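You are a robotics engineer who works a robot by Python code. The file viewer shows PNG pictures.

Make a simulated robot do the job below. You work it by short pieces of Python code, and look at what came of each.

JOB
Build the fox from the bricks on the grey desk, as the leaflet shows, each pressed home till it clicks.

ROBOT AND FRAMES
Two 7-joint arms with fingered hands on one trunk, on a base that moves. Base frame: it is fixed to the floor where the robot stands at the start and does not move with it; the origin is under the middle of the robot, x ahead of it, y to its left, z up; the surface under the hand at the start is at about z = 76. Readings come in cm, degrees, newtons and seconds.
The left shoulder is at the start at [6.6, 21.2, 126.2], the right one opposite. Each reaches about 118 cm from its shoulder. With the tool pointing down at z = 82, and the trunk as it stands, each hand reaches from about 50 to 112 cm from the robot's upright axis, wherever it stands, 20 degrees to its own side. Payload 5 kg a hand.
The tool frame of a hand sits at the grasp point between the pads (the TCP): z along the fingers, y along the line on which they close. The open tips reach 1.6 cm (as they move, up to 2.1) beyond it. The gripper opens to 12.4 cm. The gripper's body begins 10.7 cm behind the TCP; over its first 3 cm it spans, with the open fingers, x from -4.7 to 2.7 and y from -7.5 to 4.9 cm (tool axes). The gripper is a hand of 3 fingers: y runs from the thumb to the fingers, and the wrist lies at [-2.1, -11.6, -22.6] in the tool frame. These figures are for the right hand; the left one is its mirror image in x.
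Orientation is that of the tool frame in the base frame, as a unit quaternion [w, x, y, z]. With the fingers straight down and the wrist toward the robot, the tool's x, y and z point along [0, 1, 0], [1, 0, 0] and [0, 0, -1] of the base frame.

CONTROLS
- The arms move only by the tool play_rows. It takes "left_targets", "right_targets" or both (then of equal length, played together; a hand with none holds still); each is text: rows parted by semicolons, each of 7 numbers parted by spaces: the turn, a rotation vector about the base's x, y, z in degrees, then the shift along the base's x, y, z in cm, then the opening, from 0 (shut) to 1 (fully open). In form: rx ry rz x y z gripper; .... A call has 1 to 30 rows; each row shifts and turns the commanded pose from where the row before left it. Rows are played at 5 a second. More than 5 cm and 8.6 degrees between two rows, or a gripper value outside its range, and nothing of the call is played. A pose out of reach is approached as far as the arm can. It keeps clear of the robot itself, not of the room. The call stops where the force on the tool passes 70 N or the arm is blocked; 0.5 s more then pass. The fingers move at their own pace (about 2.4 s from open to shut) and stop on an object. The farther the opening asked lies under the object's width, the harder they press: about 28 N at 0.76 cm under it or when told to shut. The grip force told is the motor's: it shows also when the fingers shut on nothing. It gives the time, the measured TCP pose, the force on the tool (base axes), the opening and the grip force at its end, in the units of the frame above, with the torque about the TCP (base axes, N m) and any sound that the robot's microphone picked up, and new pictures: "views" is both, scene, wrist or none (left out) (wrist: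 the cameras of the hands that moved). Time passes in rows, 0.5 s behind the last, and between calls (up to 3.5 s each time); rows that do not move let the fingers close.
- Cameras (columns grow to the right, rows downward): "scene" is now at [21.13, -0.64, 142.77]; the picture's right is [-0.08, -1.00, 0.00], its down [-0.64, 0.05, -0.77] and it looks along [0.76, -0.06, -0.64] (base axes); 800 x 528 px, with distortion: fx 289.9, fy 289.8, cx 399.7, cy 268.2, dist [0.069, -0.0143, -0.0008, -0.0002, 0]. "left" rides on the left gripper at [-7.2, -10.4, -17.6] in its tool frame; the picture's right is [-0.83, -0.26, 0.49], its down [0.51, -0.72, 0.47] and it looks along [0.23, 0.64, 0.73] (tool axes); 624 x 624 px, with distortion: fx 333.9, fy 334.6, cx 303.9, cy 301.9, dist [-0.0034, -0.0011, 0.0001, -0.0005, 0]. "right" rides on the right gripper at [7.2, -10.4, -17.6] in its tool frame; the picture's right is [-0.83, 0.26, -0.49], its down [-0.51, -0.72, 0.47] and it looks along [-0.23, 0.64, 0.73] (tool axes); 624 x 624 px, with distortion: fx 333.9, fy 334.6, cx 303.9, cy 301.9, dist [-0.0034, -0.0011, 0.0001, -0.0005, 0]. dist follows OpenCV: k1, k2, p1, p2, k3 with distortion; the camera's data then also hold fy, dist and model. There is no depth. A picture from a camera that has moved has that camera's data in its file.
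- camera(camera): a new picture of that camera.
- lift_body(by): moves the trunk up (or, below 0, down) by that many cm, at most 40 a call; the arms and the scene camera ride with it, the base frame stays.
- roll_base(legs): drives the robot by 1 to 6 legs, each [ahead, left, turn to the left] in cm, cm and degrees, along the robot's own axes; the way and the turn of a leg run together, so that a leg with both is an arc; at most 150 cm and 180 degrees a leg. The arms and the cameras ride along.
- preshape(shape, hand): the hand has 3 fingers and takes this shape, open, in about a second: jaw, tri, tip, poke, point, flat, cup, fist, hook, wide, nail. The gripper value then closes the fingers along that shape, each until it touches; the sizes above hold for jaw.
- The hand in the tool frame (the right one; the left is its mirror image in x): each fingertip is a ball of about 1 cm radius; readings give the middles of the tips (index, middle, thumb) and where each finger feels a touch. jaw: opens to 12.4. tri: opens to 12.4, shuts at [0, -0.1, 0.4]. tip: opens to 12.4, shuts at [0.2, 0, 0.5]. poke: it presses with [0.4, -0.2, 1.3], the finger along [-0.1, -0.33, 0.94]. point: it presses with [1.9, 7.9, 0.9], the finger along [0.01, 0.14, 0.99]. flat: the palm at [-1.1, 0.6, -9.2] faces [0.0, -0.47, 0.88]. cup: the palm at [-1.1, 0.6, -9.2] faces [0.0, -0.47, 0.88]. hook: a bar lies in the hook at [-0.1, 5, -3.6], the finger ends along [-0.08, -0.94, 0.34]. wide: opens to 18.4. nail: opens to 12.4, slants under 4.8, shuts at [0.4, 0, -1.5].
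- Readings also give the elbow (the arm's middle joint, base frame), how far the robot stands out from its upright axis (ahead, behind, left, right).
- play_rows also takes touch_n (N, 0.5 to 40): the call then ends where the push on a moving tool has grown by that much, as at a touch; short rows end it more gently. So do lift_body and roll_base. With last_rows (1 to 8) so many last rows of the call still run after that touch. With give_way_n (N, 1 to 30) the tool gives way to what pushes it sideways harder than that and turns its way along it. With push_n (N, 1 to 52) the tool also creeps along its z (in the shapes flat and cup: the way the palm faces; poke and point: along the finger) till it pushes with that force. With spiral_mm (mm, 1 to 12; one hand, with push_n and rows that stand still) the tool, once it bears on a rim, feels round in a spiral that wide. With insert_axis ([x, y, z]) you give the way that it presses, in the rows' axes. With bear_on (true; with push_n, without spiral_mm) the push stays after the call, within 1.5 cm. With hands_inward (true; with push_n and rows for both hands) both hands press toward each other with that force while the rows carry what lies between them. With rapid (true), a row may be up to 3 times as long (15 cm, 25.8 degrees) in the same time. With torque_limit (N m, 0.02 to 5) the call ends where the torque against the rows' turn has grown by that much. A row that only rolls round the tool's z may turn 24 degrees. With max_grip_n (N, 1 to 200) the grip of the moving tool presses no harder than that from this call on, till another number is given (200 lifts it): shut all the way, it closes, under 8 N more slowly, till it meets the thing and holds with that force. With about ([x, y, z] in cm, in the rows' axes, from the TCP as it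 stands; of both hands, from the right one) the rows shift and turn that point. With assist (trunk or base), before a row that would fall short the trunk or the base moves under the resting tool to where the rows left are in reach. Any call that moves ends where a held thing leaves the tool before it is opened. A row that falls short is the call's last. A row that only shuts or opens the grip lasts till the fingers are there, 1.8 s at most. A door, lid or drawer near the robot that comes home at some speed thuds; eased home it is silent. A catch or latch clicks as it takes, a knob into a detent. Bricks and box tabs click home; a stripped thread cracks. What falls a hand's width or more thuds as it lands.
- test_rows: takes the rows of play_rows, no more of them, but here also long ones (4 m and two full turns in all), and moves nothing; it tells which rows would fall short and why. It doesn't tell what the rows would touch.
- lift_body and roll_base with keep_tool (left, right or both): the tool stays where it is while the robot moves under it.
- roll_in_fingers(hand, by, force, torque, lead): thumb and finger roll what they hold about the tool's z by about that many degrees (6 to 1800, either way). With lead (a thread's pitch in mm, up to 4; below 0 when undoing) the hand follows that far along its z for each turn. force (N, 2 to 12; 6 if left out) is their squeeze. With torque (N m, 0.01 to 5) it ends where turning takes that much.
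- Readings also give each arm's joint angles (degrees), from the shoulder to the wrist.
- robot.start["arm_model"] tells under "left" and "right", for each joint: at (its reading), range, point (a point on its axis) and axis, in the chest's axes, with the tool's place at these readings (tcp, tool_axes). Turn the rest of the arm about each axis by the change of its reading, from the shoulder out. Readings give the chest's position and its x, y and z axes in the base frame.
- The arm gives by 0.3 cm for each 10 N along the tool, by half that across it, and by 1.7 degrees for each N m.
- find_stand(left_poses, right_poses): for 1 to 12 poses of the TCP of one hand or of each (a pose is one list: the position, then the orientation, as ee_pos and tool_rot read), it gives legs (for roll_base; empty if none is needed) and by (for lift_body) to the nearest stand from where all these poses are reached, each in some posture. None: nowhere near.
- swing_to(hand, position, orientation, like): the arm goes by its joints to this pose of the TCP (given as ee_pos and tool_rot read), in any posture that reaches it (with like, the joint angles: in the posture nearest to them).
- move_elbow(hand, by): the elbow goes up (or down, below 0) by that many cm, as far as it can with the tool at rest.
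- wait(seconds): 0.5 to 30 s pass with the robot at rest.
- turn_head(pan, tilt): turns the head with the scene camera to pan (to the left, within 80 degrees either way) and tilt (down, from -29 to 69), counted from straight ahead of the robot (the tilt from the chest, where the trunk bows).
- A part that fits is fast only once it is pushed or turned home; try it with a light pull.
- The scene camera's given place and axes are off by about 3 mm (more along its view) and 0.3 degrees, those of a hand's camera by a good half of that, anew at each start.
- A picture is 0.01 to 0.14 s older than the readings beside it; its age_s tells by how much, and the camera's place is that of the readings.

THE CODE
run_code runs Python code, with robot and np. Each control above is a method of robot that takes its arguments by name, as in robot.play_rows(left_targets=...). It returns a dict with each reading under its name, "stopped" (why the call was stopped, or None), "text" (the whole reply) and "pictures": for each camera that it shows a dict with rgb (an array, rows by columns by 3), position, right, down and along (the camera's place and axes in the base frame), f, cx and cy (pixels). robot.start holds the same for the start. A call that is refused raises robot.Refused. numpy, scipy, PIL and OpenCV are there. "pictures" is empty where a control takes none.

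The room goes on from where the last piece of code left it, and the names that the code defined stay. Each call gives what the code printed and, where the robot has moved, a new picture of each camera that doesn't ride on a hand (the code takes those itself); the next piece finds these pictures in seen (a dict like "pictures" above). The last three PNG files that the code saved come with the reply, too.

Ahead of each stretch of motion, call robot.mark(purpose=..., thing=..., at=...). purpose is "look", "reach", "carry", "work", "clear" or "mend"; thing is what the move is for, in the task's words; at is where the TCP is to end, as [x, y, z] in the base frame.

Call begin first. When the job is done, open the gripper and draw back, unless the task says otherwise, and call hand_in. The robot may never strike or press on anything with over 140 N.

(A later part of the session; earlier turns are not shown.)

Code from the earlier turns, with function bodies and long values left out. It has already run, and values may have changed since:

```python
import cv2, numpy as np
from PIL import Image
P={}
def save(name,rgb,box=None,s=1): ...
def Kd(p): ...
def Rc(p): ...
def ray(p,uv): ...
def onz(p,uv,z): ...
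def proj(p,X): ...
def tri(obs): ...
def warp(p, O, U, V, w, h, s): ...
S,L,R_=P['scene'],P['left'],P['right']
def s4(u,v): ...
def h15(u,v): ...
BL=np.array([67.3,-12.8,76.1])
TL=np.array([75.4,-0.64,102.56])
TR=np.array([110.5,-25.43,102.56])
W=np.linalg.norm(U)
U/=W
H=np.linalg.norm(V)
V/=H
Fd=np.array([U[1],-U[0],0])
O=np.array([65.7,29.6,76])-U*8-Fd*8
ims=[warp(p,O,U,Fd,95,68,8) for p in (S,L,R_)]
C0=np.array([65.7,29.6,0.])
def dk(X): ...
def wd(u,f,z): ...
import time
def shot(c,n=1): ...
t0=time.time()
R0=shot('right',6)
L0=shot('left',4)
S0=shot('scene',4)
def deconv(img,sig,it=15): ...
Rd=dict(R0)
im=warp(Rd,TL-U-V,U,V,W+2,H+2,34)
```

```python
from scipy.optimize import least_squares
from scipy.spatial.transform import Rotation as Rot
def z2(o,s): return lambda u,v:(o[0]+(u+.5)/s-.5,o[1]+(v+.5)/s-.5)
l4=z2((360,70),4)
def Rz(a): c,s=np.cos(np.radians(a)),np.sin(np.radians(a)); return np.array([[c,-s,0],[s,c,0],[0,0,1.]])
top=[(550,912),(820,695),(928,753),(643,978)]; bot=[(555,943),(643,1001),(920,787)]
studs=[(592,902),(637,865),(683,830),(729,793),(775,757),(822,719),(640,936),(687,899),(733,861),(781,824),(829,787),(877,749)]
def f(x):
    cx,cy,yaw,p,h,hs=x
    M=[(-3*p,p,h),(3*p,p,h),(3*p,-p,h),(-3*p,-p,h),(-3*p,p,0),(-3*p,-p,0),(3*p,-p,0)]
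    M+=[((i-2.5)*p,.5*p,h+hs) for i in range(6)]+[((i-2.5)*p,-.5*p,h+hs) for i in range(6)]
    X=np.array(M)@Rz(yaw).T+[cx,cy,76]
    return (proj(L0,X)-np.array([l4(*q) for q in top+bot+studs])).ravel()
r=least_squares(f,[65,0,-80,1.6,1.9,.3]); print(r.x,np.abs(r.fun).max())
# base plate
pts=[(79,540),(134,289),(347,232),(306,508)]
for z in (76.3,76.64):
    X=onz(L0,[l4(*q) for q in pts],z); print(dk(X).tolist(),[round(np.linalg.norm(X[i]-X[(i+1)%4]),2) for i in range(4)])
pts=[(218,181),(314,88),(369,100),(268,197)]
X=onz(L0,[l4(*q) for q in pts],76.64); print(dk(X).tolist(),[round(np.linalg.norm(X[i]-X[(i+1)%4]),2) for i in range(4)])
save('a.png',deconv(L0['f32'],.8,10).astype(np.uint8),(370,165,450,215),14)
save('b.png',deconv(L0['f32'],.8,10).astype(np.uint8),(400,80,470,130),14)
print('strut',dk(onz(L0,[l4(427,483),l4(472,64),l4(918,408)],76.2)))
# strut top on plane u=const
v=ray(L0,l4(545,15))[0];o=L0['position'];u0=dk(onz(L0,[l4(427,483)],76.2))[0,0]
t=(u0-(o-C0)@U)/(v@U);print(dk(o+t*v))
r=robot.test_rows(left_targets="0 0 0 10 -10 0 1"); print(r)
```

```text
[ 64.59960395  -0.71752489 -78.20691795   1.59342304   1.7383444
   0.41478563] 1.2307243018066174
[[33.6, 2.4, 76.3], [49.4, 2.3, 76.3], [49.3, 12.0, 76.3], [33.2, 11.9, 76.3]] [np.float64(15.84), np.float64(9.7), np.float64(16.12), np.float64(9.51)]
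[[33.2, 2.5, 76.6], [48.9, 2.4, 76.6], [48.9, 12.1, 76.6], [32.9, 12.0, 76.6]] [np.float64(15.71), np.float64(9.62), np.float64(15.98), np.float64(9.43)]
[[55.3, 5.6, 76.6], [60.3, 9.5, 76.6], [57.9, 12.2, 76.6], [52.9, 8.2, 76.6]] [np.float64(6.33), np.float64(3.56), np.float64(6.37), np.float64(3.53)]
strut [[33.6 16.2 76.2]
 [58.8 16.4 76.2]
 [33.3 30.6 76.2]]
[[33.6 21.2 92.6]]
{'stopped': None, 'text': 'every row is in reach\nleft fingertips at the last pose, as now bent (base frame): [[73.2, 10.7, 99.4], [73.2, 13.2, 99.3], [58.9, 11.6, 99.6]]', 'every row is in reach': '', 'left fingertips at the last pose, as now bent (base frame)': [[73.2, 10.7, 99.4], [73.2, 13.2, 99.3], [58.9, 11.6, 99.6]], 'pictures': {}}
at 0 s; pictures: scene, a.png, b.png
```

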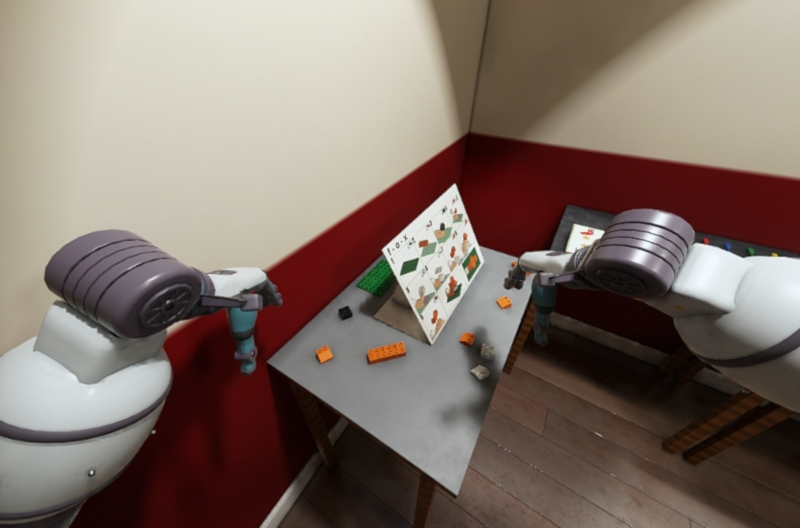

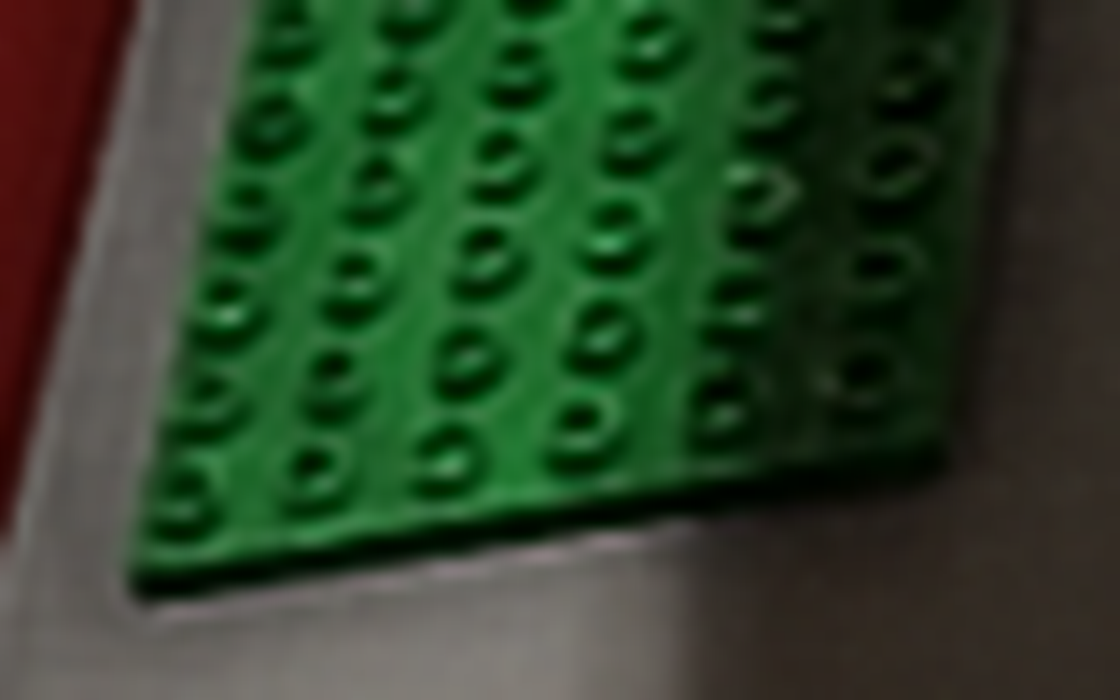

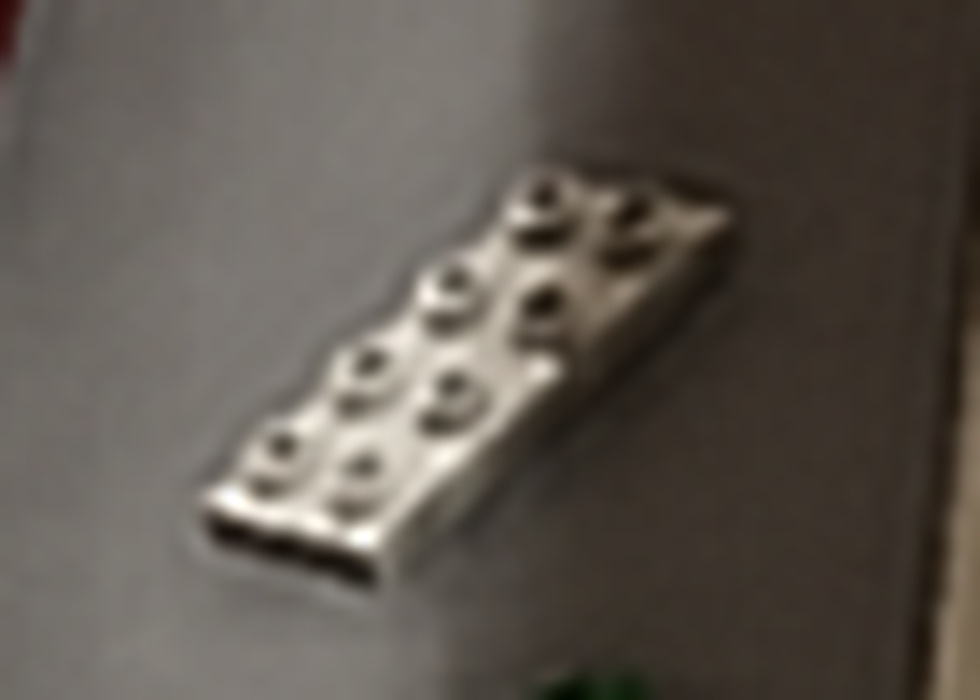

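```python
AM=robot.start['arm_model']
def fk(side,q,chest_p,chest_R):
    m=AM[side]; R=np.eye(3); t=np.zeros(3); pts=[];axs=[]
    for i in range(7):
        p=np.array(m['point'][i]); a=np.array(m['axis'][i]); a=a/np.linalg.norm(a)
        pts.append(R@p+t); axs.append(R@a)
        Ri=Rot.from_rotvec(a*np.radians(q[i]-m['at'][i])).as_matrix()
        t=R@(p-Ri@p)+t; R=R@Ri
    tcp=R@np.array(m['tcp'])+t; Rt=R@np.array(m['tool_axes']).T
    Cm=np.array(chest_R).T; c=np.array(chest_p)
    return dict(tcp=Cm@tcp+c,R=Cm@Rt,pts=np.array(pts)@Cm.T+c,axs=np.array(axs)@Cm.T)
st=robot.start
for s in('left','right'):
    k=fk(s,st[s+'_joint angles'],st['chest position'],st['chest axes'])
    print(s,k['tcp'].round(2),k['R'].round(3).tolist()); print(k['pts'].round(1).tolist()); print(dk(k['pts']).tolist())
im=cv2.resize(S0['rgb'],None,fx=2,fy=2,interpolation=cv2.INTER_CUBIC)
def circ(c,a,r,n=40):
    a=a/np.linalg.norm(a); b=np.cross(a,[0.1,0.2,1]); b/=np.linalg.norm(b); d=np.cross(a,b); th=np.linspace(0,2*np.pi,n)
    return c+r*(np.outer(np.cos(th),b)+np.outer(np.sin(th),d))
def poly(im,p,X,s,o=(0,0),col=(0,255,0),closed=False):
    uv=proj(p,X); 
    if (uv<-5000).any(): return
    uv=((uv-o+.5)*s-.5); cv2.polylines(im,[np.round(uv*16).astype(np.int32)],closed,col,1,cv2.LINE_AA,4)
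for s in('left','right'):
    k=fk(s,st[s+'_joint angles'],st['chest position'],st['chest axes'])
    Wp=k['pts'][5]; a6=k['axs'][5]; E=k['pts'][3]; d=(E-Wp)/np.linalg.norm(E-Wp)
    for h in(-3,3): poly(im,S0,circ(Wp+h*a6,a6,4.5),2)
    for t,r in((10,4),(18,6.5),(26,7)): poly(im,S0,circ(Wp+t*d,d,r),2,col=(0,0,255))
    poly(im,S0,np.linspace(Wp,E,20)[:14],2,col=(255,0,0))
    cam=P[s]['position']; poly(im,S0,circ(cam,S0['along'],1.5),2,col=(255,255,0))
Image.fromarray(im).save('a.png')
```

```text
left [56.12 21.46 99.78] [[0.0, 1.0, 0.001], [1.0, -0.0, -0.001], [-0.001, 0.001, -1.0]]
[[6.6, 12.8, 126.2], [6.6, 21.1, 126.2], [11.1, 28.9, 115.0], [25.0, 46.3, 89.7], [33.5, 39.6, 99.4], [44.5, 23.6, 122.3], [47.8, 23.6, 117.9]]
[[-38.5, 47.8, 126.2], [-43.3, 41.0, 126.2], [-44.2, 32.1, 115.0], [-42.9, 9.8, 89.7], [-32.1, 10.4, 99.4], [-13.8, 17.1, 122.3], [-11.1, 15.2, 117.9]]
right [ 59.34 -29.38  97.95] [[-0.0, 1.0, 0.0], [1.0, 0.0, -0.0], [-0.0, 0.0, -1.0]]
[[6.6, -12.8, 126.2], [6.6, -21.2, 126.2], [9.6, -34.3, 121.1], [19.9, -64.1, 109.2], [30.8, -54.9, 112.3], [47.8, -31.5, 120.5], [51.1, -31.5, 116.1]]
[[-23.8, 68.7, 126.2], [-18.9, 75.6, 126.2], [-9.0, 84.6, 121.1], [16.6, 102.9, 109.2], [20.3, 89.1, 112.3], [20.6, 60.3, 120.5], [23.3, 58.4, 116.1]]
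at 0 s; pictures: a.png
```

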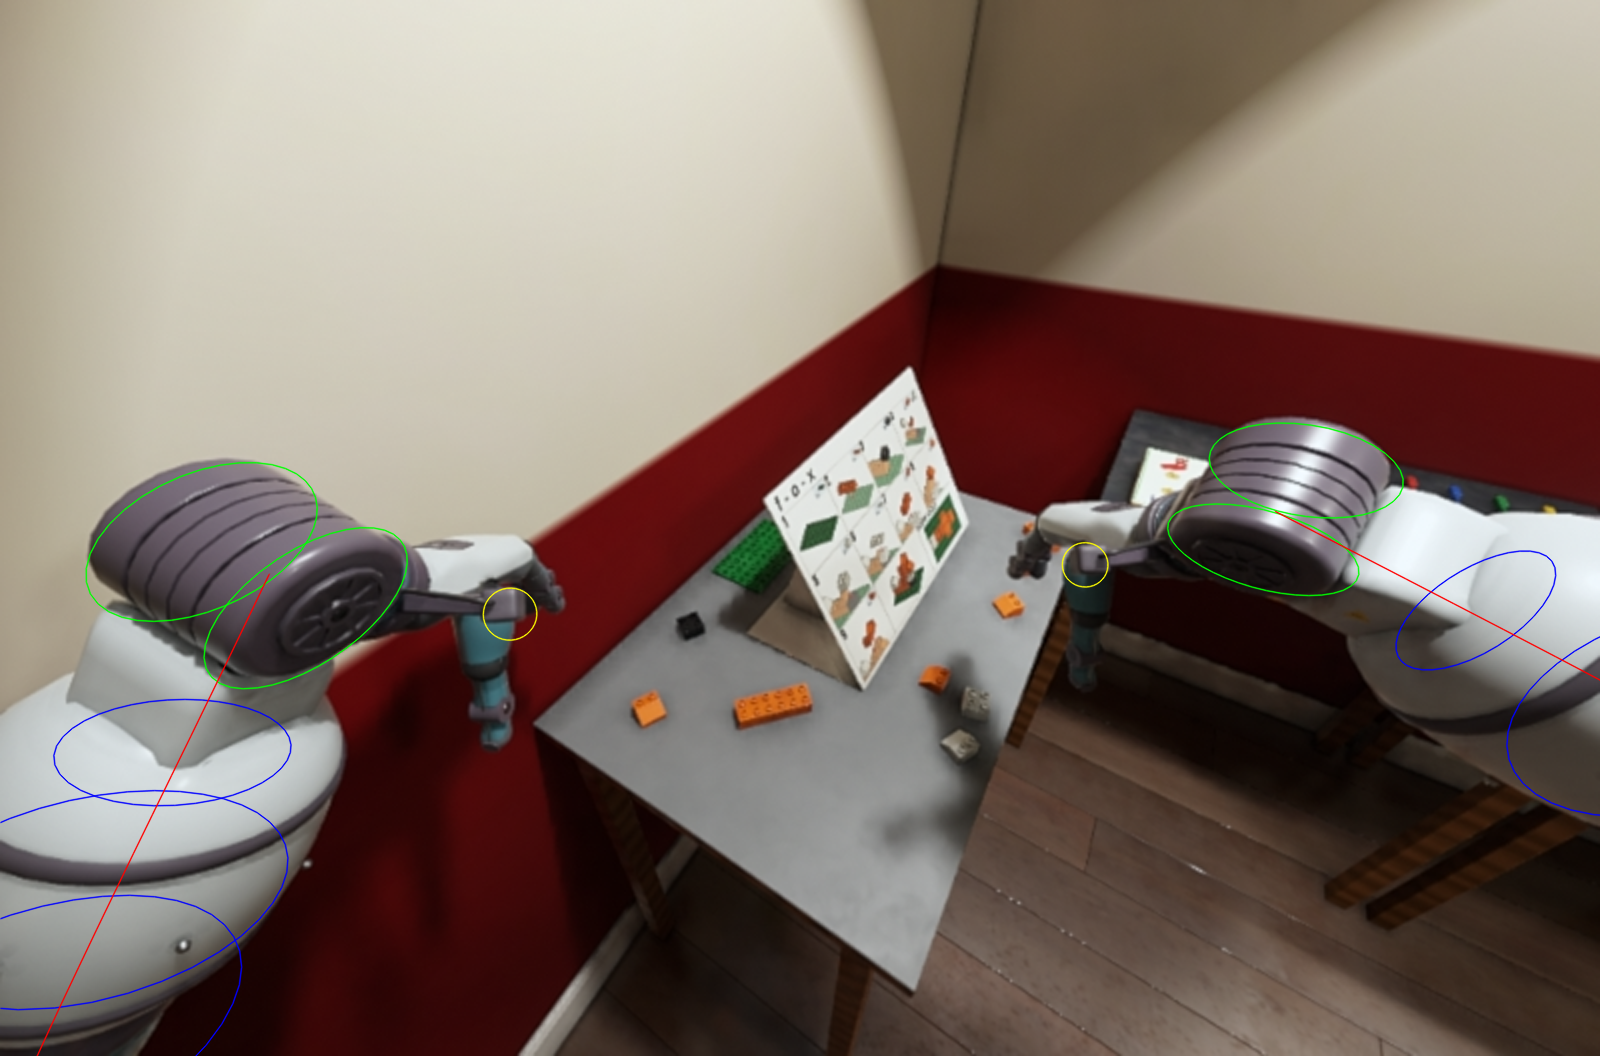

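```python
robot.mark(purpose='look',thing='floor between the base and the grey desk',at=[56.1,21.6,99.8])
r=robot.turn_head(pan=-4.3,tilt=62)
print(r['text'])
S1=r['pictures']['scene']
im=cv2.resize(S1['rgb'],None,fx=2,fy=2,interpolation=cv2.INTER_CUBIC)
im=(255*(im/255.)**0.7).astype(np.uint8)
for x in range(-20,81,20): poly(im,S1,[(x,y,0) for y in np.linspace(-60,60,25)],2,col=(0,255,0))
for y in range(-60,61,20): poly(im,S1,[(x,y,0) for x in np.linspace(-20,80,25)],2,col=(0,255,0))
Image.fromarray(im).save('a.png')
```

```text
t: 1.3
left_ee_pos: [56.1, 21.65, 99.81]
left_tool_rot: [-0.001, 0.707, 0.707, 0.0]
left_contact_force: [-0.7, -0.4, -0.4]
left_ft_torque: [-0.04, -0.01, -0.03]
left_width: 12.38
left_grasp_force: 0.1
left_shape: jaw
left_fingertips: [[-0.89, 7.14, 0.46], [1.54, 7.1, 0.49], [0.03, -7.2, 0.08]]
left_joint angles: [46.9, 32.7, -12.4, 140.3, 29.4, -112.8, 35.2]
left_elbow: [25.19, 46.36, 89.6]
right_ee_pos: [59.44, -29.35, 97.95]
right_tool_rot: [0.0, 0.707, 0.708, 0.0]
right_contact_force: [0.6, 0.5, 0.3]
right_ft_torque: [0.01, 0.01, -0.04]
right_width: 12.37
right_grasp_force: 0.0
right_shape: jaw
right_fingertips: [[0.89, 7.14, 0.38], [-1.65, 7.2, 0.51], [-0.02, -7.23, 0.15]]
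right_joint angles: [54.9, 65.7, -29.8, 133.9, -133.4, 83.1, -128.3]
right_elbow: [19.8, -63.76, 109.32]
trunk travel left (down, up): [-45.5, 10.9]
robot x, y, heading: [0.42, 0.07, 0.0]
stands out: [68.9, 26.0, 55.1, 73.4]
chest position: [4.84, -0.04, 127.04]
chest axes: [[0.9049, 0.0, -0.4256], [0.0, 1.0, 0.0], [0.4256, 0.0, 0.9049]]
head pan, tilt: [-4.3, 62.0]
at 1 s; pictures: scene, a.png
```

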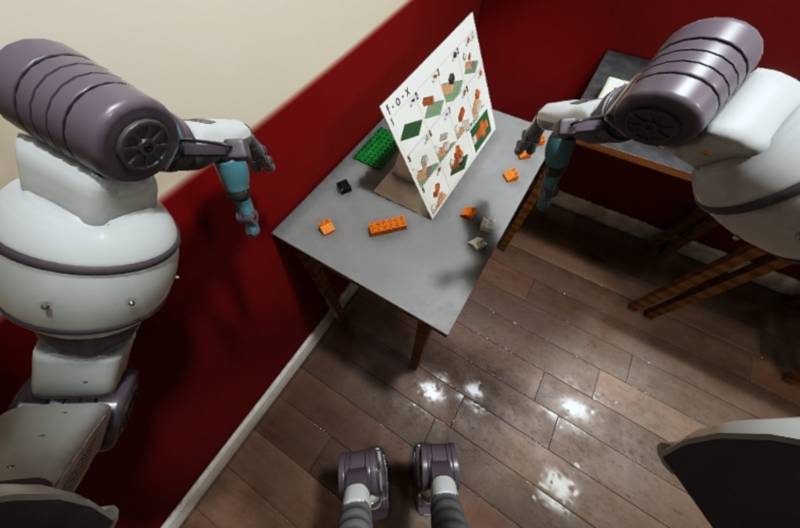

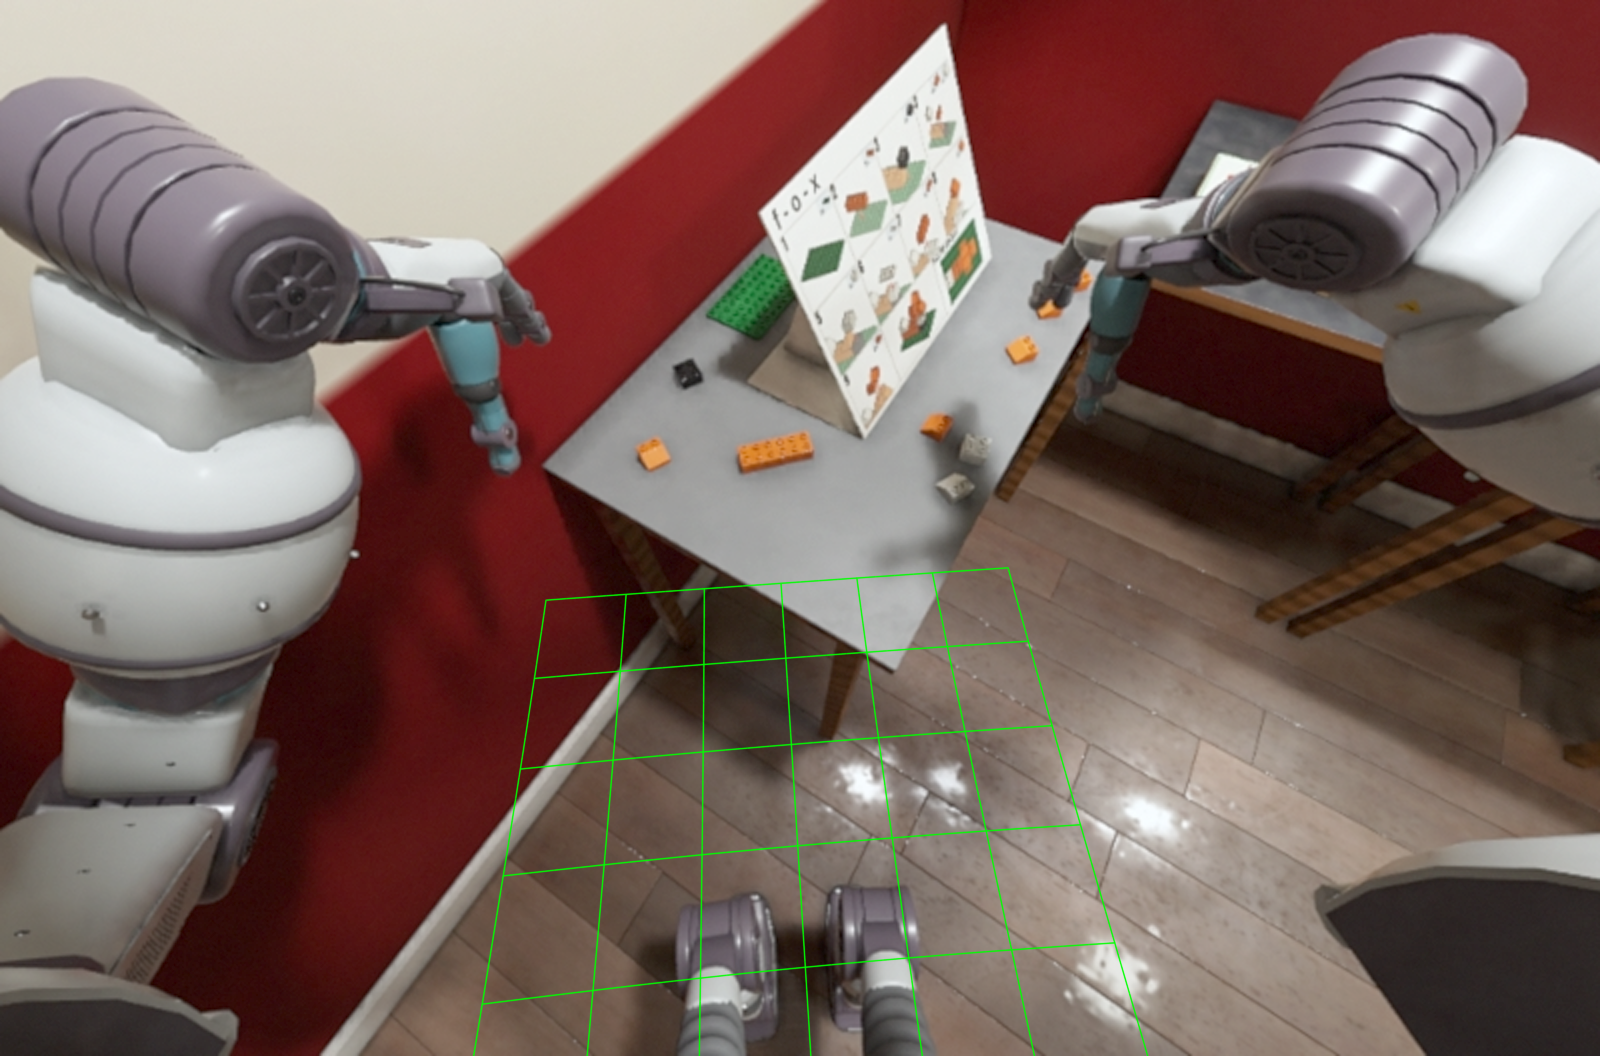

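```python
UF=np.array([U,Fd,[0,0,1.]])
def dkf(X): X=np.array(X,float); return (X-C0)@UF.T
def toolR(yaw,tilt=0,tx=0):
    # yaw: direction of tool y in base frame; tilt: about tool y (+ = fingertips point toward +x_tool); tx: about tool x
    y=np.array([np.cos(np.radians(yaw)),np.sin(np.radians(yaw)),0]); z=np.array([0,0,-1.]); x=np.cross(y,z)
    return np.c_[x,y,z]@Rot.from_euler('y',tilt,degrees=True).as_matrix()@Rot.from_euler('x',tx,degrees=True).as_matrix()
def quat(R): q=Rot.from_matrix(R).as_quat(); return [float(q[3]),float(q[0]),float(q[1]),float(q[2])]
def qR(q): return Rot.from_quat([q[1],q[2],q[3],q[0]]).as_matrix()
YU=np.degrees(np.arctan2(U[1],U[0]))
def chest_at(x,y,h,dz=0):
    Rh=Rz(h); return Rh@np.array([4.42,-0.11,127.04+dz])+[x,y,0], (Rh@np.array(st['chest axes']).T).T
def swivel(side,k):
    Sx,E,Wp=k['pts'][1],k['pts'][3],k['pts'][5]
    d=(Wp-Sx)/np.linalg.norm(Wp-Sx); dn=np.array([0,0,-1.]); dn=dn-d*(dn@d); dn/=np.linalg.norm(dn)
    out=np.cross(d,dn)*(1 if side=='left' else -1); e=E-Sx
    return np.degrees(np.arctan2(e@out,e@dn))
def ik(side,p,R,ch,q0,sw=None):
    rg=np.array(AM[side]['range']); q0=np.clip(np.array(q0,float),rg[:,0]+.01,rg[:,1]-.01)
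    def f(q):
        k=fk(side,q,*ch)
        e=[*(k['tcp']-p),*(20*Rot.from_matrix(k['R']@R.T).as_rotvec())]
        if sw is not None: e.append(.1*(swivel(side,k)-sw))
        else: e+=list(0.002*(q-q0))
        return e
    r=least_squares(f,q0,bounds=(rg[:,0],rg[:,1]),max_nfev=60)
    return r.x,np.linalg.norm(r.fun[:7 if sw is not None else 6])
def spheres(side,k,op=7.2):
    Sx,E,Wp=k['pts'][1],k['pts'][3],k['pts'][5]; d=(E-Wp)/np.linalg.norm(E-Wp); m=1 if side=='right' else -1
    o=[('upper',Sx+(E-Sx)*t,8) for t in(.3,.55,.8)]+[('elbow',E,9),('wrist',Wp,5.5),('fore',Wp+7*d,5)]
    o+=[('fore',Wp+t*d,7) for t in(15,19,23,27,32,37)]
    T=lambda x,y,z:k['tcp']+k['R']@np.array([m*x,y,z])
    o+=[('cam',T(7.2,-10.4,-17.6),1.9),('hand',T(-1.5,-7,-17),3.8),('hand',T(-1,-3,-13.5),3.8),('hand',T(-.5,1,-10),3.5),('thumb',T(0,-5,-8),2.5),('knuck',T(.9,op*.5+3,-5),1.5),('knuck',T(-1.6,op*.5+3,-5),1.5)]
    return o
lb0=dkf(BL); lt0=dkf(TL)
def d_leaf(X):
    u,f,z=dkf(X); a=np.array([lb0[1]-.3,76.]); b=np.array([lt0[1]-.3,102.6]); p=np.array([f,z])
    t=np.clip((p-a)@(b-a)/((b-a)@(b-a)),0,1); d=np.linalg.norm(p-a-t*(b-a))-.35
    du=max(25.2-u,u-68.4,0); best=np.hypot(max(d,0),du)
    for us in(33.6,58.8):
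        tri_=np.array([[16.2,76],[33,76],[22.2,96]],np.float32)
        dd=max(-cv2.pointPolygonTest(tri_,(float(f),float(z)),True),0); best=min(best,np.hypot(dd,u-us))
    return best
def d_desk(X):
    u,f,z=dkf(X); return np.linalg.norm([max(-u,u-77.3,0),max(-f,f-52.2,0),max(z-76,72-z,0)])
def clear(side,k,op=7.2):
    res={}
    for n,c,r in spheres(side,k,op):
        for o,d in(('wall',dkf(c)[1]+.5),('leaf',d_leaf(c)),('desk',d_desk(c))):
            if o not in res or d-r<res[o][0]: res[o]=(round(float(d-r),1),n)
    return res
ch0=(st['chest position'],st['chest axes'])
for s in('left','right'):
    k=fk(s,st[s+'_joint angles'],*ch0); print(s,swivel(s,k),clear(s,k))
poses={'pick6':(np.array([64.6,-.72,77.9]),toolR(-78.2,8)),
 'place6':(wd(38.1,7.15,78.6),toolR(YU,8)),
 'place6up':(wd(38.1,7.15,83),toolR(YU,8)),
 'wplate':(wd(56.6,8.9,77.5),toolR(YU+52,-40)),
 'site':(wd(12,38,79),toolR(YU-90,8))}
for n,(p,R) in poses.items(): print(n,dk(p+R@[2.1,-11.6,-22.6]))
for (u,f,h) in[(-36.3,61.8,35),(-30,70,20),(-22,76,25),(-30,72,5)]:
    b=wd(u,f,0); ch=chest_at(b[0],b[1],YU+h); print('STAND',u,f,h,b.round(1))
    for n,(p,R) in poses.items():
        q=st['left_joint angles']; out=[]
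        for sw in(0,20,40,60,80,100,120):
            q,e=ik('left',p,R,ch,q,sw); c=clear('left',fk('left',q,*ch),6 if n!='wplate' else 3)
            out.append(f"{sw}:{'X' if e>.3 else ''}{c['wall'][0]}/{c['leaf'][0]}/{c['desk'][0]}")
        print('  ',n,' '.join(out))
```

```text
left 34.93103357715712 {'wall': (1.3, 'elbow'), 'leaf': (22.9, 'knuck'), 'desk': (27.3, 'knuck')}
right 70.32535567612662 {'wall': (46.3, 'knuck'), 'leaf': (23.3, 'knuck'), 'desk': (25.5, 'knuck')}
pick6 [[  7.4  18.3 100.6]]
place6 [[ 26.5   8.2 101.3]]
place6up [[ 26.5   8.2 105.7]]
wplate [[36.7  8.1 93.5]]
site [[ 10.9  26.4 101.7]]
STAND -36.3 61.8 35 [0.4 0.1 0. ]
   pick6 0:13.3/2.1/5.2 20:13.3/2.1/5.2 40:4.4/2.1/5.2 60:-4.2/2.1/5.2 80:-9.9/2.1/5.2 100:-11.9/2.1/5.2 120:-10.1/2.1/5.2
   place6 0:3.2/3.2/5.9 20:3.2/3.2/5.9 40:3.2/3.2/5.9 60:-0.6/3.2/5.9 80:-3.9/3.2/5.9 100:-4.9/3.2/5.9 120:-3.5/3.2/5.9
   place6up 0:3.2/1.1/10.3 20:3.2/1.1/10.3 40:3.0/1.1/10.3 60:-1.7/1.1/10.3 80:-5.0/1.1/10.3 100:-5.9/1.1/10.3 120:-4.2/1.1/10.3
   wplate 0:1.0/-0.7/2.9 20:1.0/-0.7/2.9 40:1.0/-0.7/2.9 60:1.0/-0.7/2.9 80:1.0/-0.7/2.9 100:1.0/-0.7/2.9 120:1.0/-0.7/2.9
   site 0:X21.4/10.0/6.3 20:16.5/9.9/6.3 40:5.9/9.9/6.3 60:-2.5/9.9/6.3 80:-7.6/9.9/6.3 100:-8.8/9.9/6.3 120:-6.0/9.9/6.3
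STAND -30 70 20 [  0.8 -10.3   0. ]
   pick6 0:13.3/2.1/5.2 20:13.3/2.1/5.2 40:12.2/2.1/5.2 60:2.9/2.1/5.2 80:-4.0/2.1/5.2 100:-7.6/2.1/5.2 120:-7.5/2.1/5.2
   place6 0:3.2/3.2/5.0 20:3.2/3.2/5.9 40:3.2/3.2/5.9 60:1.6/3.2/5.9 80:-2.7/3.2/5.9 100:-4.5/3.2/5.9 120:-3.5/3.2/5.9
   place6up 0:3.2/1.1/5.2 20:3.2/1.1/9.5 40:3.2/1.1/10.3 60:0.6/1.1/10.3 80:-3.6/1.1/10.3 100:-5.1/1.1/10.3 120:-3.9/1.1/10.3
   wplate 0:0.9/0.0/2.8 20:0.9/1.6/2.8 40:0.9/2.8/2.8 60:0.9/3.3/2.8 80:0.9/3.3/2.8 100:0.9/2.8/2.8 120:0.9/2.0/2.8
   site 0:X21.5/10.3/6.2 20:21.4/9.9/6.3 40:12.0/9.9/6.3 60:2.5/9.9/6.3 80:-4.0/9.9/6.3 100:-6.8/9.9/6.3 120:-5.4/9.9/6.3
STAND -22 76 25 [  3.9 -19.8   0. ]
   pick6 0:13.3/2.1/5.2 20:13.3/2.1/5.2 40:13.3/2.1/5.2 60:10.6/2.1/5.2 80:3.5/2.1/5.2 100:-0.9/2.1/5.2 120:-2.1/2.1/5.2
   place6 0:3.2/2.8/2.8 20:3.2/3.2/5.9 40:3.2/3.2/5.9 60:3.2/3.2/5.9 80:2.0/3.2/5.9 100:-0.2/3.2/5.9 120:0.2/3.2/5.9
   place6up 0:3.2/1.1/3.4 20:3.2/1.1/7.7 40:3.2/1.1/10.3 60:3.2/1.1/10.3 80:1.1/1.1/10.3 100:-0.8/1.1/10.3 120:0.0/1.1/10.3
   wplate 0:0.9/-1.6/2.8 20:0.9/0.6/2.8 40:0.9/1.9/2.8 60:0.9/2.5/2.8 80:0.9/2.5/2.8 100:0.9/2.0/2.8 120:0.9/1.3/2.8
   site 0:X21.5/10.5/6.1 20:X21.4/10.0/6.3 40:19.1/9.9/6.3 60:9.5/9.9/6.3 80:2.3/9.9/6.3 100:-1.5/9.9/6.3 120:-1.5/9.9/6.3
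STAND -30 72 5 [ -0.3 -11.9   0. ]
   pick6 0:13.3/2.1/5.2 20:13.3/2.1/5.2 40:13.3/2.1/5.2 60:6.9/2.1/5.2 80:-0.5/2.1/5.2 100:-4.9/2.1/5.2 120:-5.9/2.1/5.2
   place6 0:3.2/3.1/2.2 20:3.2/3.2/5.9 40:3.2/3.2/5.9 60:2.8/3.2/5.9 80:-1.7/3.2/5.9 100:-3.9/3.2/5.9 120:-3.3/3.2/5.9
   place6up 0:3.2/1.1/2.6 20:3.2/1.1/7.3 40:3.2/1.1/10.3 60:2.0/1.1/10.3 80:-2.5/1.1/10.3 100:-4.4/1.1/10.3 120:-3.5/1.1/10.3
   wplate 0:0.9/-0.6/2.8 20:0.9/1.6/2.8 40:0.9/3.0/2.8 60:0.9/3.7/2.8 80:0.9/3.7/2.8 100:0.9/3.2/2.8 120:0.9/2.5/2.8
   site 0:X21.5/10.4/6.1 20:21.4/9.9/6.3 40:15.5/9.9/6.3 60:5.6/9.9/6.3 80:-1.6/9.9/6.3 100:-5.2/9.9/6.3 120:X-5.1/9.8/6.3
at 1 s; pictures: none, as the robot has not moved
```

```python
save('a.png',S1['rgb'],(490,120,560,195),12)
print('floor right',onz(S1,[(790,380),(700,400),(600,520),(630,305)],0).round(0))
posesR={'site':(wd(12,38,81),toolR(YU,0)),'siteY':(wd(12,38,84),toolR(YU+90,0)),'far':(wd(70,46,78),toolR(YU+30,0)),'wsl':(wd(24.7,47.5,78),toolR(0,0))}
posesL={'pick6':poses['pick6'],'place6up':poses['place6up'],'wplate':poses['wplate'],'site':(wd(12,38,79),toolR(YU-90,8)),'siteU':(wd(12,38,79),toolR(YU,0)),'black':(wd(22.5,6.7,78),toolR(YU+30,0))}
for (u,f,h) in[(-22,82,25),(-16,84,35),(-26,80,35),(-20,80,15)]:
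    b=wd(u,f,0); ch=chest_at(b[0],b[1],YU+h); print('STAND',u,f,h,b.round(1))
    for side,PP in(('left',posesL),('right',posesR)):
      for n,(p,R) in PP.items():
        q=st[side+'_joint angles']; out=[]
        for sw in((35,50,65,80,100) if side=='left' else (70,50,90)):
            q,e=ik(side,p,R,ch,q,sw); c=clear(side,fk(side,q,*ch),6 if n in('pick6','place6up') else 2.5)
            out.append(f"{sw}:{'X' if e>.3 else ''}{c['wall'][0]}/{c['leaf'][0]}/{c['desk'][0]}")
        print('  ',side,n,' '.join(out),q.round(0))
```

```text
floor right [[  27. -168.    0.]
 [  21. -127.    0.]
 [ -15.  -70.    0.]
 [  64. -118.    0.]]
STAND -22 82 25 [  0.4 -24.7   0. ]
   left pick6 35:13.3/2.1/5.2 50:13.3/2.1/5.2 65:13.3/2.1/5.2 80:9.5/2.1/5.2 100:5.2/2.1/5.2 [ 79.  76. -80. 109.  95. -35. -49.]
   left place6up 35:3.2/1.1/10.3 50:3.2/1.1/10.3 65:3.2/1.1/10.3 80:3.2/1.1/10.3 100:3.2/1.1/10.3 [103.  56. -97.  77.  79. -35.  -0.]
   left wplate 35:0.9/-0.4/2.8 50:0.9/0.1/2.8 65:0.9/0.3/2.8 80:0.9/0.3/2.8 100:0.9/-0.2/2.8 [ 94.  36. -95.  46.  98. -14.  45.]
   left site 35:21.4/9.9/6.3 50:19.5/9.9/6.3 65:13.3/9.9/6.3 80:8.4/9.9/6.3 100:4.5/9.9/6.3 [ 92.  71. -95. 115. 110. -53. -89.]
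   left siteU 35:30.9/9.3/6.5 50:25.1/9.3/6.5 65:17.4/9.3/6.5 80:11.1/9.3/6.5 100:5.6/9.3/6.5 [ 75.  77. -86. 133.  28. -44.  53.]
   left black 35:2.2/7.0/5.5 50:2.2/7.0/5.5 65:2.2/7.0/5.5 80:2.2/7.0/5.5 100:2.2/7.0/5.5 [ 86.  72. -85.  96.  49. -39.  49.]
   right site 70:29.5/10.3/8.5 50:X30.0/9.8/8.0 90:29.4/10.3/8.5 [ 101.   -7. -108.  103. -132.  106.  -43.]
   right siteY 70:32.7/11.7/11.5 50:32.7/11.7/11.5 90:32.7/11.7/11.5 [ 103.   13. -104.  113. -135.   52. -131.]
   right far 70:42.1/11.0/5.5 50:42.1/11.0/5.5 90:42.1/11.0/5.5 [  99.   17.  -93.   52. -125.   45. -134.]
   right wsl 70:43.3/11.1/5.5 50:X43.2/11.0/5.5 90:43.3/11.1/5.5 [  98.   21. -107.  116. -152.   79.  -83.]
STAND -16 84 35 [  4.2 -29.8   0. ]
   left pick6 35:13.3/2.1/5.2 50:13.3/2.1/5.2 65:13.3/2.1/5.2 80:12.8/2.1/5.2 100:8.6/2.1/5.2 [ 90.  70. -92. 108. 100. -37. -56.]
   left place6up 35:3.2/1.1/10.3 50:3.2/1.1/10.3 65:3.2/1.1/10.3 80:3.2/1.1/10.3 100:3.2/1.1/10.3 [ 105.   49. -100.   76.   83.  -34.   -6.]
   left wplate 35:0.9/-1.1/2.8 50:0.9/-0.6/2.8 65:0.9/-0.4/2.8 80:0.9/-0.4/2.8 100:0.9/-0.9/2.8 [ 96.  29. -98.  46. 107. -14.  34.]
   left site 35:21.4/9.9/6.3 50:21.4/9.9/6.3 65:16.7/9.9/6.3 80:11.8/9.9/6.3 100:7.7/9.9/6.3 [  97.   65. -100.  115.  111.  -56.  -93.]
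   left siteU 35:30.9/9.3/6.5 50:29.6/9.3/6.5 65:22.0/9.3/6.5 80:15.6/9.3/6.5 100:9.6/9.3/6.5 [ 85.  74. -96. 133.  32. -41.  45.]
   left black 35:2.2/7.0/5.5 50:2.2/7.0/5.5 65:2.2/7.0/5.5 80:2.2/7.0/5.5 100:2.2/7.0/5.5 [ 94.  65. -93.  94.  52. -38.  44.]
   right site 70:X29.5/10.1/8.3 50:X29.9/9.7/7.9 90:29.4/10.3/8.5 [ 101.   -4. -108.  105. -128.  109.  -34.]
   right siteY 70:32.7/11.7/11.5 50:32.7/11.7/11.5 90:32.7/11.7/11.5 [ 103.   17. -104.  118. -141.   58. -119.]
   right far 70:42.1/11.0/5.5 50:42.1/11.0/5.5 90:42.1/11.0/5.5 [  96.   33.  -91.   72. -135.   52. -119.]
   right wsl 70:43.3/11.1/5.5 50:X43.1/10.9/5.5 90:43.3/11.1/5.5 [  98.   25. -108.  121. -153.   87.  -73.]
STAND -26 80 35 [ -1.7 -20.7   0. ]
   left pick6 35:13.3/2.1/5.2 50:13.3/2.1/5.2 65:11.2/2.1/5.2 80:6.9/2.1/5.2 100:3.5/2.1/5.2 [  99.   58. -101.  103.   96.  -34.  -46.]
   left place6up 35:3.2/1.1/10.3 50:3.2/1.1/10.3 65:3.2/1.1/10.3 80:3.2/1.1/10.3 100:3.2/1.1/10.3 [ 106.   37. -101.   66.   84.  -35.   -4.]
   left wplate 35:1.0/-4.0/2.9 50:1.0/-4.0/2.9 65:1.0/-4.0/2.9 80:1.0/-4.0/2.9 100:1.0/-4.0/2.9 [  96.    5. -105.    9.  147.  -23.    2.]
   left site 35:21.4/9.9/6.3 50:16.8/9.9/6.3 65:11.0/9.9/6.3 80:6.6/9.9/6.3 100:3.7/9.9/6.3 [ 103.   52. -105.  108.  113.  -52.  -88.]
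   left siteU 35:28.3/9.3/6.5 50:20.0/9.3/6.5 65:12.9/9.3/6.5 80:7.5/9.3/6.5 100:3.4/9.3/6.5 [ 100.   58. -109.  127.   31.  -45.   58.]
   left black 35:2.2/7.0/5.5 50:2.2/7.0/5.5 65:2.2/7.0/5.5 80:2.2/7.0/5.5 100:2.2/7.0/5.5 [100.  54. -99.  89.  50. -40.  51.]
   right site 70:X29.5/10.2/8.4 50:X30.2/9.8/7.9 90:29.4/10.3/8.5 [ 101.    8. -106.  110. -133.  107.  -41.]
   right siteY 70:32.7/11.7/11.5 50:32.7/11.7/11.5 90:32.7/11.7/11.5 [ 101.   29. -101.  118. -136.   52. -132.]
   right far 70:42.1/11.0/5.5 50:42.1/11.0/5.5 90:42.1/11.0/5.5 [  97.   32.  -88.   56. -125.   45. -136.]
   right wsl 70:43.3/11.1/5.5 50:X43.2/11.0/5.5 90:43.3/11.1/5.5 [  95.   37. -103.  120. -155.   79.  -84.]
STAND -20 80 15 [  3.2 -24.2   0. ]
   left pick6 35:13.3/2.1/5.2 50:13.3/2.1/5.2 65:13.3/2.1/5.2 80:9.4/2.1/5.2 100:4.4/2.1/5.2 [ -9.  80.   6. 117.  90. -35. -47.]
   left place6up 35:3.2/1.1/10.3 50:3.2/1.1/10.3 65:3.2/1.1/10.3 80:3.2/1.1/10.3 100:2.1/1.1/10.3 [ 94.  73. -89.  89.  71. -35.   7.]
   left wplate 35:0.9/1.0/2.8 50:0.9/1.8/2.8 65:0.9/2.2/2.8 80:0.9/2.1/2.8 100:0.9/1.6/2.8 [ 88.  55. -88.  64.  63. -14.  79.]
   left site 35:21.4/9.9/6.3 50:19.9/9.9/6.3 65:13.1/9.9/6.3 80:7.6/9.9/6.3 100:2.9/9.9/6.3 [ 37.  82. -42. 123. 105. -52. -86.]
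   left siteU 35:30.9/9.3/6.5 50:27.4/9.3/6.5 65:19.1/9.3/6.5 80:12.0/9.3/6.5 100:5.1/9.3/6.5 [-15.  79.   1. 140.  23. -46.  52.]
   left black 35:2.2/7.0/5.5 50:2.2/7.0/5.5 65:2.2/7.0/5.5 80:2.2/7.0/5.5 100:2.2/7.0/5.5 [ 17.  81. -17. 104.  44. -40.  52.]
   right site 70:29.4/10.3/8.5 50:X30.0/9.8/8.0 90:29.4/10.3/8.5 [ 101.  -16. -110.  102. -132.  105.  -44.]
   right siteY 70:32.7/11.7/11.5 50:32.7/11.7/11.5 90:32.7/11.7/11.5 [ 103.    4. -105.  112. -134.   52. -133.]
   right far 70:42.1/11.0/5.5 50:42.1/11.0/5.5 90:42.1/11.0/5.5 [  99.    6.  -95.   49. -123.   44. -137.]
   right wsl 70:43.3/11.1/5.5 50:X43.2/11.0/5.5 90:43.3/11.1/5.5 [  99.   12. -109.  114. -152.   78.  -84.]
at 1 s; pictures: a.png
```

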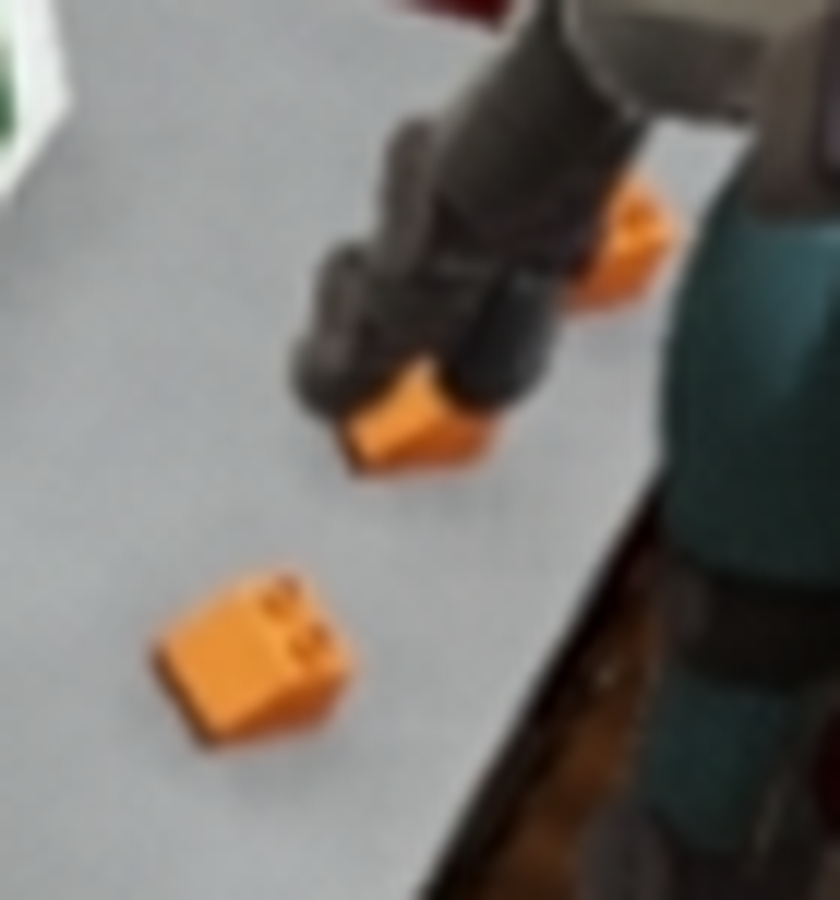

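```python
def sweep(legs):
    x,y,h=.42,.07,0; worst={}
    for a,l,t in legs:
        for i in range(40):
            d=Rz(h+t/80)@[a/40,l/40,0]; x+=d[0]; y+=d[1]; h+=t/40
            ch=chest_at(x,y,h)
            for s in('left','right'):
                k=fk(s,st[s+'_joint angles'],*ch); c=clear(s,k)
                tip=k['tcp']+k['R']@[0,7.2,.4]; c['tip']=(round(d_leaf(tip)-2.6,1),'')
                for o in c:
                    if (s,o) not in worst or c[o][0]<worst[(s,o)][0]: worst[(s,o)]=c[o]
    print(round(x,1),round(y,1),h,worst)
sweep([[7,-23.6,-20]])
sweep([[6.2,-24,-17]])
sweep([[0,-12,-6],[6.8,-11.5,-12]])
```

```text
3.2 -24.3 -20.0 {('left', 'wall'): (1.7, 'elbow'), ('left', 'leaf'): (5.7, 'knuck'), ('left', 'desk'): (7.1, 'elbow'), ('left', 'tip'): (np.float64(2.7), ''), ('right', 'wall'): (47.3, 'knuck'), ('right', 'leaf'): (24.2, 'knuck'), ('right', 'desk'): (25.5, 'knuck'), ('right', 'tip'): (np.float64(20.8), '')}
3.0 -24.5 -17.00000000000001 {('left', 'wall'): (1.7, 'elbow'), ('left', 'leaf'): (6.0, 'knuck'), ('left', 'desk'): (8.7, 'elbow'), ('left', 'tip'): (np.float64(3.0), ''), ('right', 'wall'): (47.2, 'knuck'), ('right', 'leaf'): (24.1, 'knuck'), ('right', 'desk'): (25.5, 'knuck'), ('right', 'tip'): (np.float64(20.8), '')}
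4.0 -24.5 -18.000000000000025 {('left', 'wall'): (1.6, 'elbow'), ('left', 'leaf'): (7.7, 'knuck'), ('left', 'desk'): (7.6, 'elbow'), ('left', 'tip'): (np.float64(4.6), ''), ('right', 'wall'): (46.7, 'knuck'), ('right', 'leaf'): (23.7, 'knuck'), ('right', 'desk'): (25.5, 'knuck'), ('right', 'tip'): (np.float64(20.3), '')}
at 1 s; pictures: none, as the robot has not moved
```

```python
last={}
def show(r,sides=('left','right')):
    global last
    last=r
    print('t',r.get('t'),'stopped:',r['stopped'],'| base',r.get('robot x, y, heading'),'chest',r.get('chest position'))
    for s in sides:
        k=fk(s,r[s+'_joint angles'],r['chest position'],r['chest axes'])
        R=qR(r[s+'_tool_rot'])
        print(s,'pos',r[s+'_ee_pos'],'dk',dk(r[s+'_ee_pos'])[0].tolist(),'yaw',round(np.degrees(np.arctan2(R[1,1],R[0,1])),2),'z',R[:,2].round(3).tolist(),'F',r[s+'_contact_force'],'T',r[s+'_ft_torque'],'w',r[s+'_width'],'g',r[s+'_grasp_force'])
        print('   q',r[s+'_joint angles'],'sw',round(swivel(s,k)),clear(s,k,r[s+'_width']/2+1),'tips',r[s+'_fingertips'])
    std=('t','trunk travel left (down, up)','robot x, y, heading','stands out','chest position','chest axes','head pan, tilt')
    for line in r['text'].split('\n'):
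        key=line.split(':')[0]
        if key in std or any(key==a+'_'+b for a in('left','right') for b in('ee_pos','tool_rot','contact_force','ft_torque','width','grasp_force','shape','fingertips','joint angles','elbow')): continue
        print('  >>',line)
robot.mark(purpose='reach',thing='bricks on the grey desk',at=[61.8,-21.7,99.8])
r=robot.roll_base(legs=[[5.5,-24.5,-18]]); show(r)
r=robot.turn_head(pan=32,tilt=52); show(r)
S2=shot('scene',2); L1=shot('left',2); R1=shot('right',1)
save('l.png',L1['rgb'],None,1.6); save('r.png',R1['rgb'],None,1.2)
```

```text
t 3.9 stopped: None | base [1.76, -25.14, -17.6] chest [6.35, -26.91, 127.09]
left pos [61.71, -22.03, 99.82] dk [26.5, 44.5, 99.8] yaw -17.82 z [-0.001, 0.002, -1.0] F [0.0, -0.5, 0.3] T [0.03, 0.04, 0.01] w 12.38 g 0.0
   q [46.9, 32.7, -12.5, 140.3, 29.4, -112.9, 35.2] sw 35 {'wall': (21.6, 'elbow'), 'leaf': (18.7, 'knuck'), 'desk': (8.4, 'elbow')} tips [[-0.89, 7.14, 0.46], [1.54, 7.1, 0.49], [0.03, -7.2, 0.08]]
right pos [49.25, -71.62, 98.02] dk [45.0, 92.2, 98.0] yaw -17.98 z [0.002, 0.001, -1.0] F [0.4, 0.8, -0.7] T [0.01, 0.01, -0.03] w 12.37 g 0.1
   q [54.9, 65.7, -29.7, 133.9, -133.3, 83.0, -128.3] sw 70 {'wall': (87.0, 'cam'), 'leaf': (60.2, 'knuck'), 'desk': (44.4, 'knuck')} tips [[0.89, 7.14, 0.38], [-1.65, 7.2, 0.51], [-0.02, -7.23, 0.15]]
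t 5.3 stopped: None | base [1.76, -25.09, -17.5] chest [6.4, -26.65, 127.15]
left pos [61.74, -21.99, 99.83] dk [26.5, 44.4, 99.8] yaw -17.82 z [0.0, 0.0, -1.0] F [0.3, -0.5, 0.4] T [0.0, 0.01, 0.01] w 12.38 g 0.1
   q [46.9, 32.7, -12.4, 140.3, 29.4, -112.8, 35.2] sw 35 {'wall': (21.4, 'elbow'), 'leaf': (18.6, 'knuck'), 'desk': (8.4, 'elbow')} tips [[-0.89, 7.14, 0.46], [1.54, 7.1, 0.49], [0.03, -7.2, 0.08]]
right pos [49.23, -71.3, 98.02] dk [44.8, 91.9, 98.0] yaw -17.82 z [0.0, 0.0, -1.0] F [0.3, 0.2, -1.0] T [0.03, -0.02, 0.0] w 12.37 g 0.0
   q [54.9, 65.7, -29.8, 133.9, -133.4, 83.1, -128.3] sw 70 {'wall': (86.7, 'cam'), 'leaf': (60.0, 'knuck'), 'desk': (44.2, 'knuck')} tips [[0.89, 7.14, 0.38], [-1.65, 7.2, 0.51], [-0.02, -7.23, 0.15]]
at 5 s; pictures: scene, l.png, r.png
```

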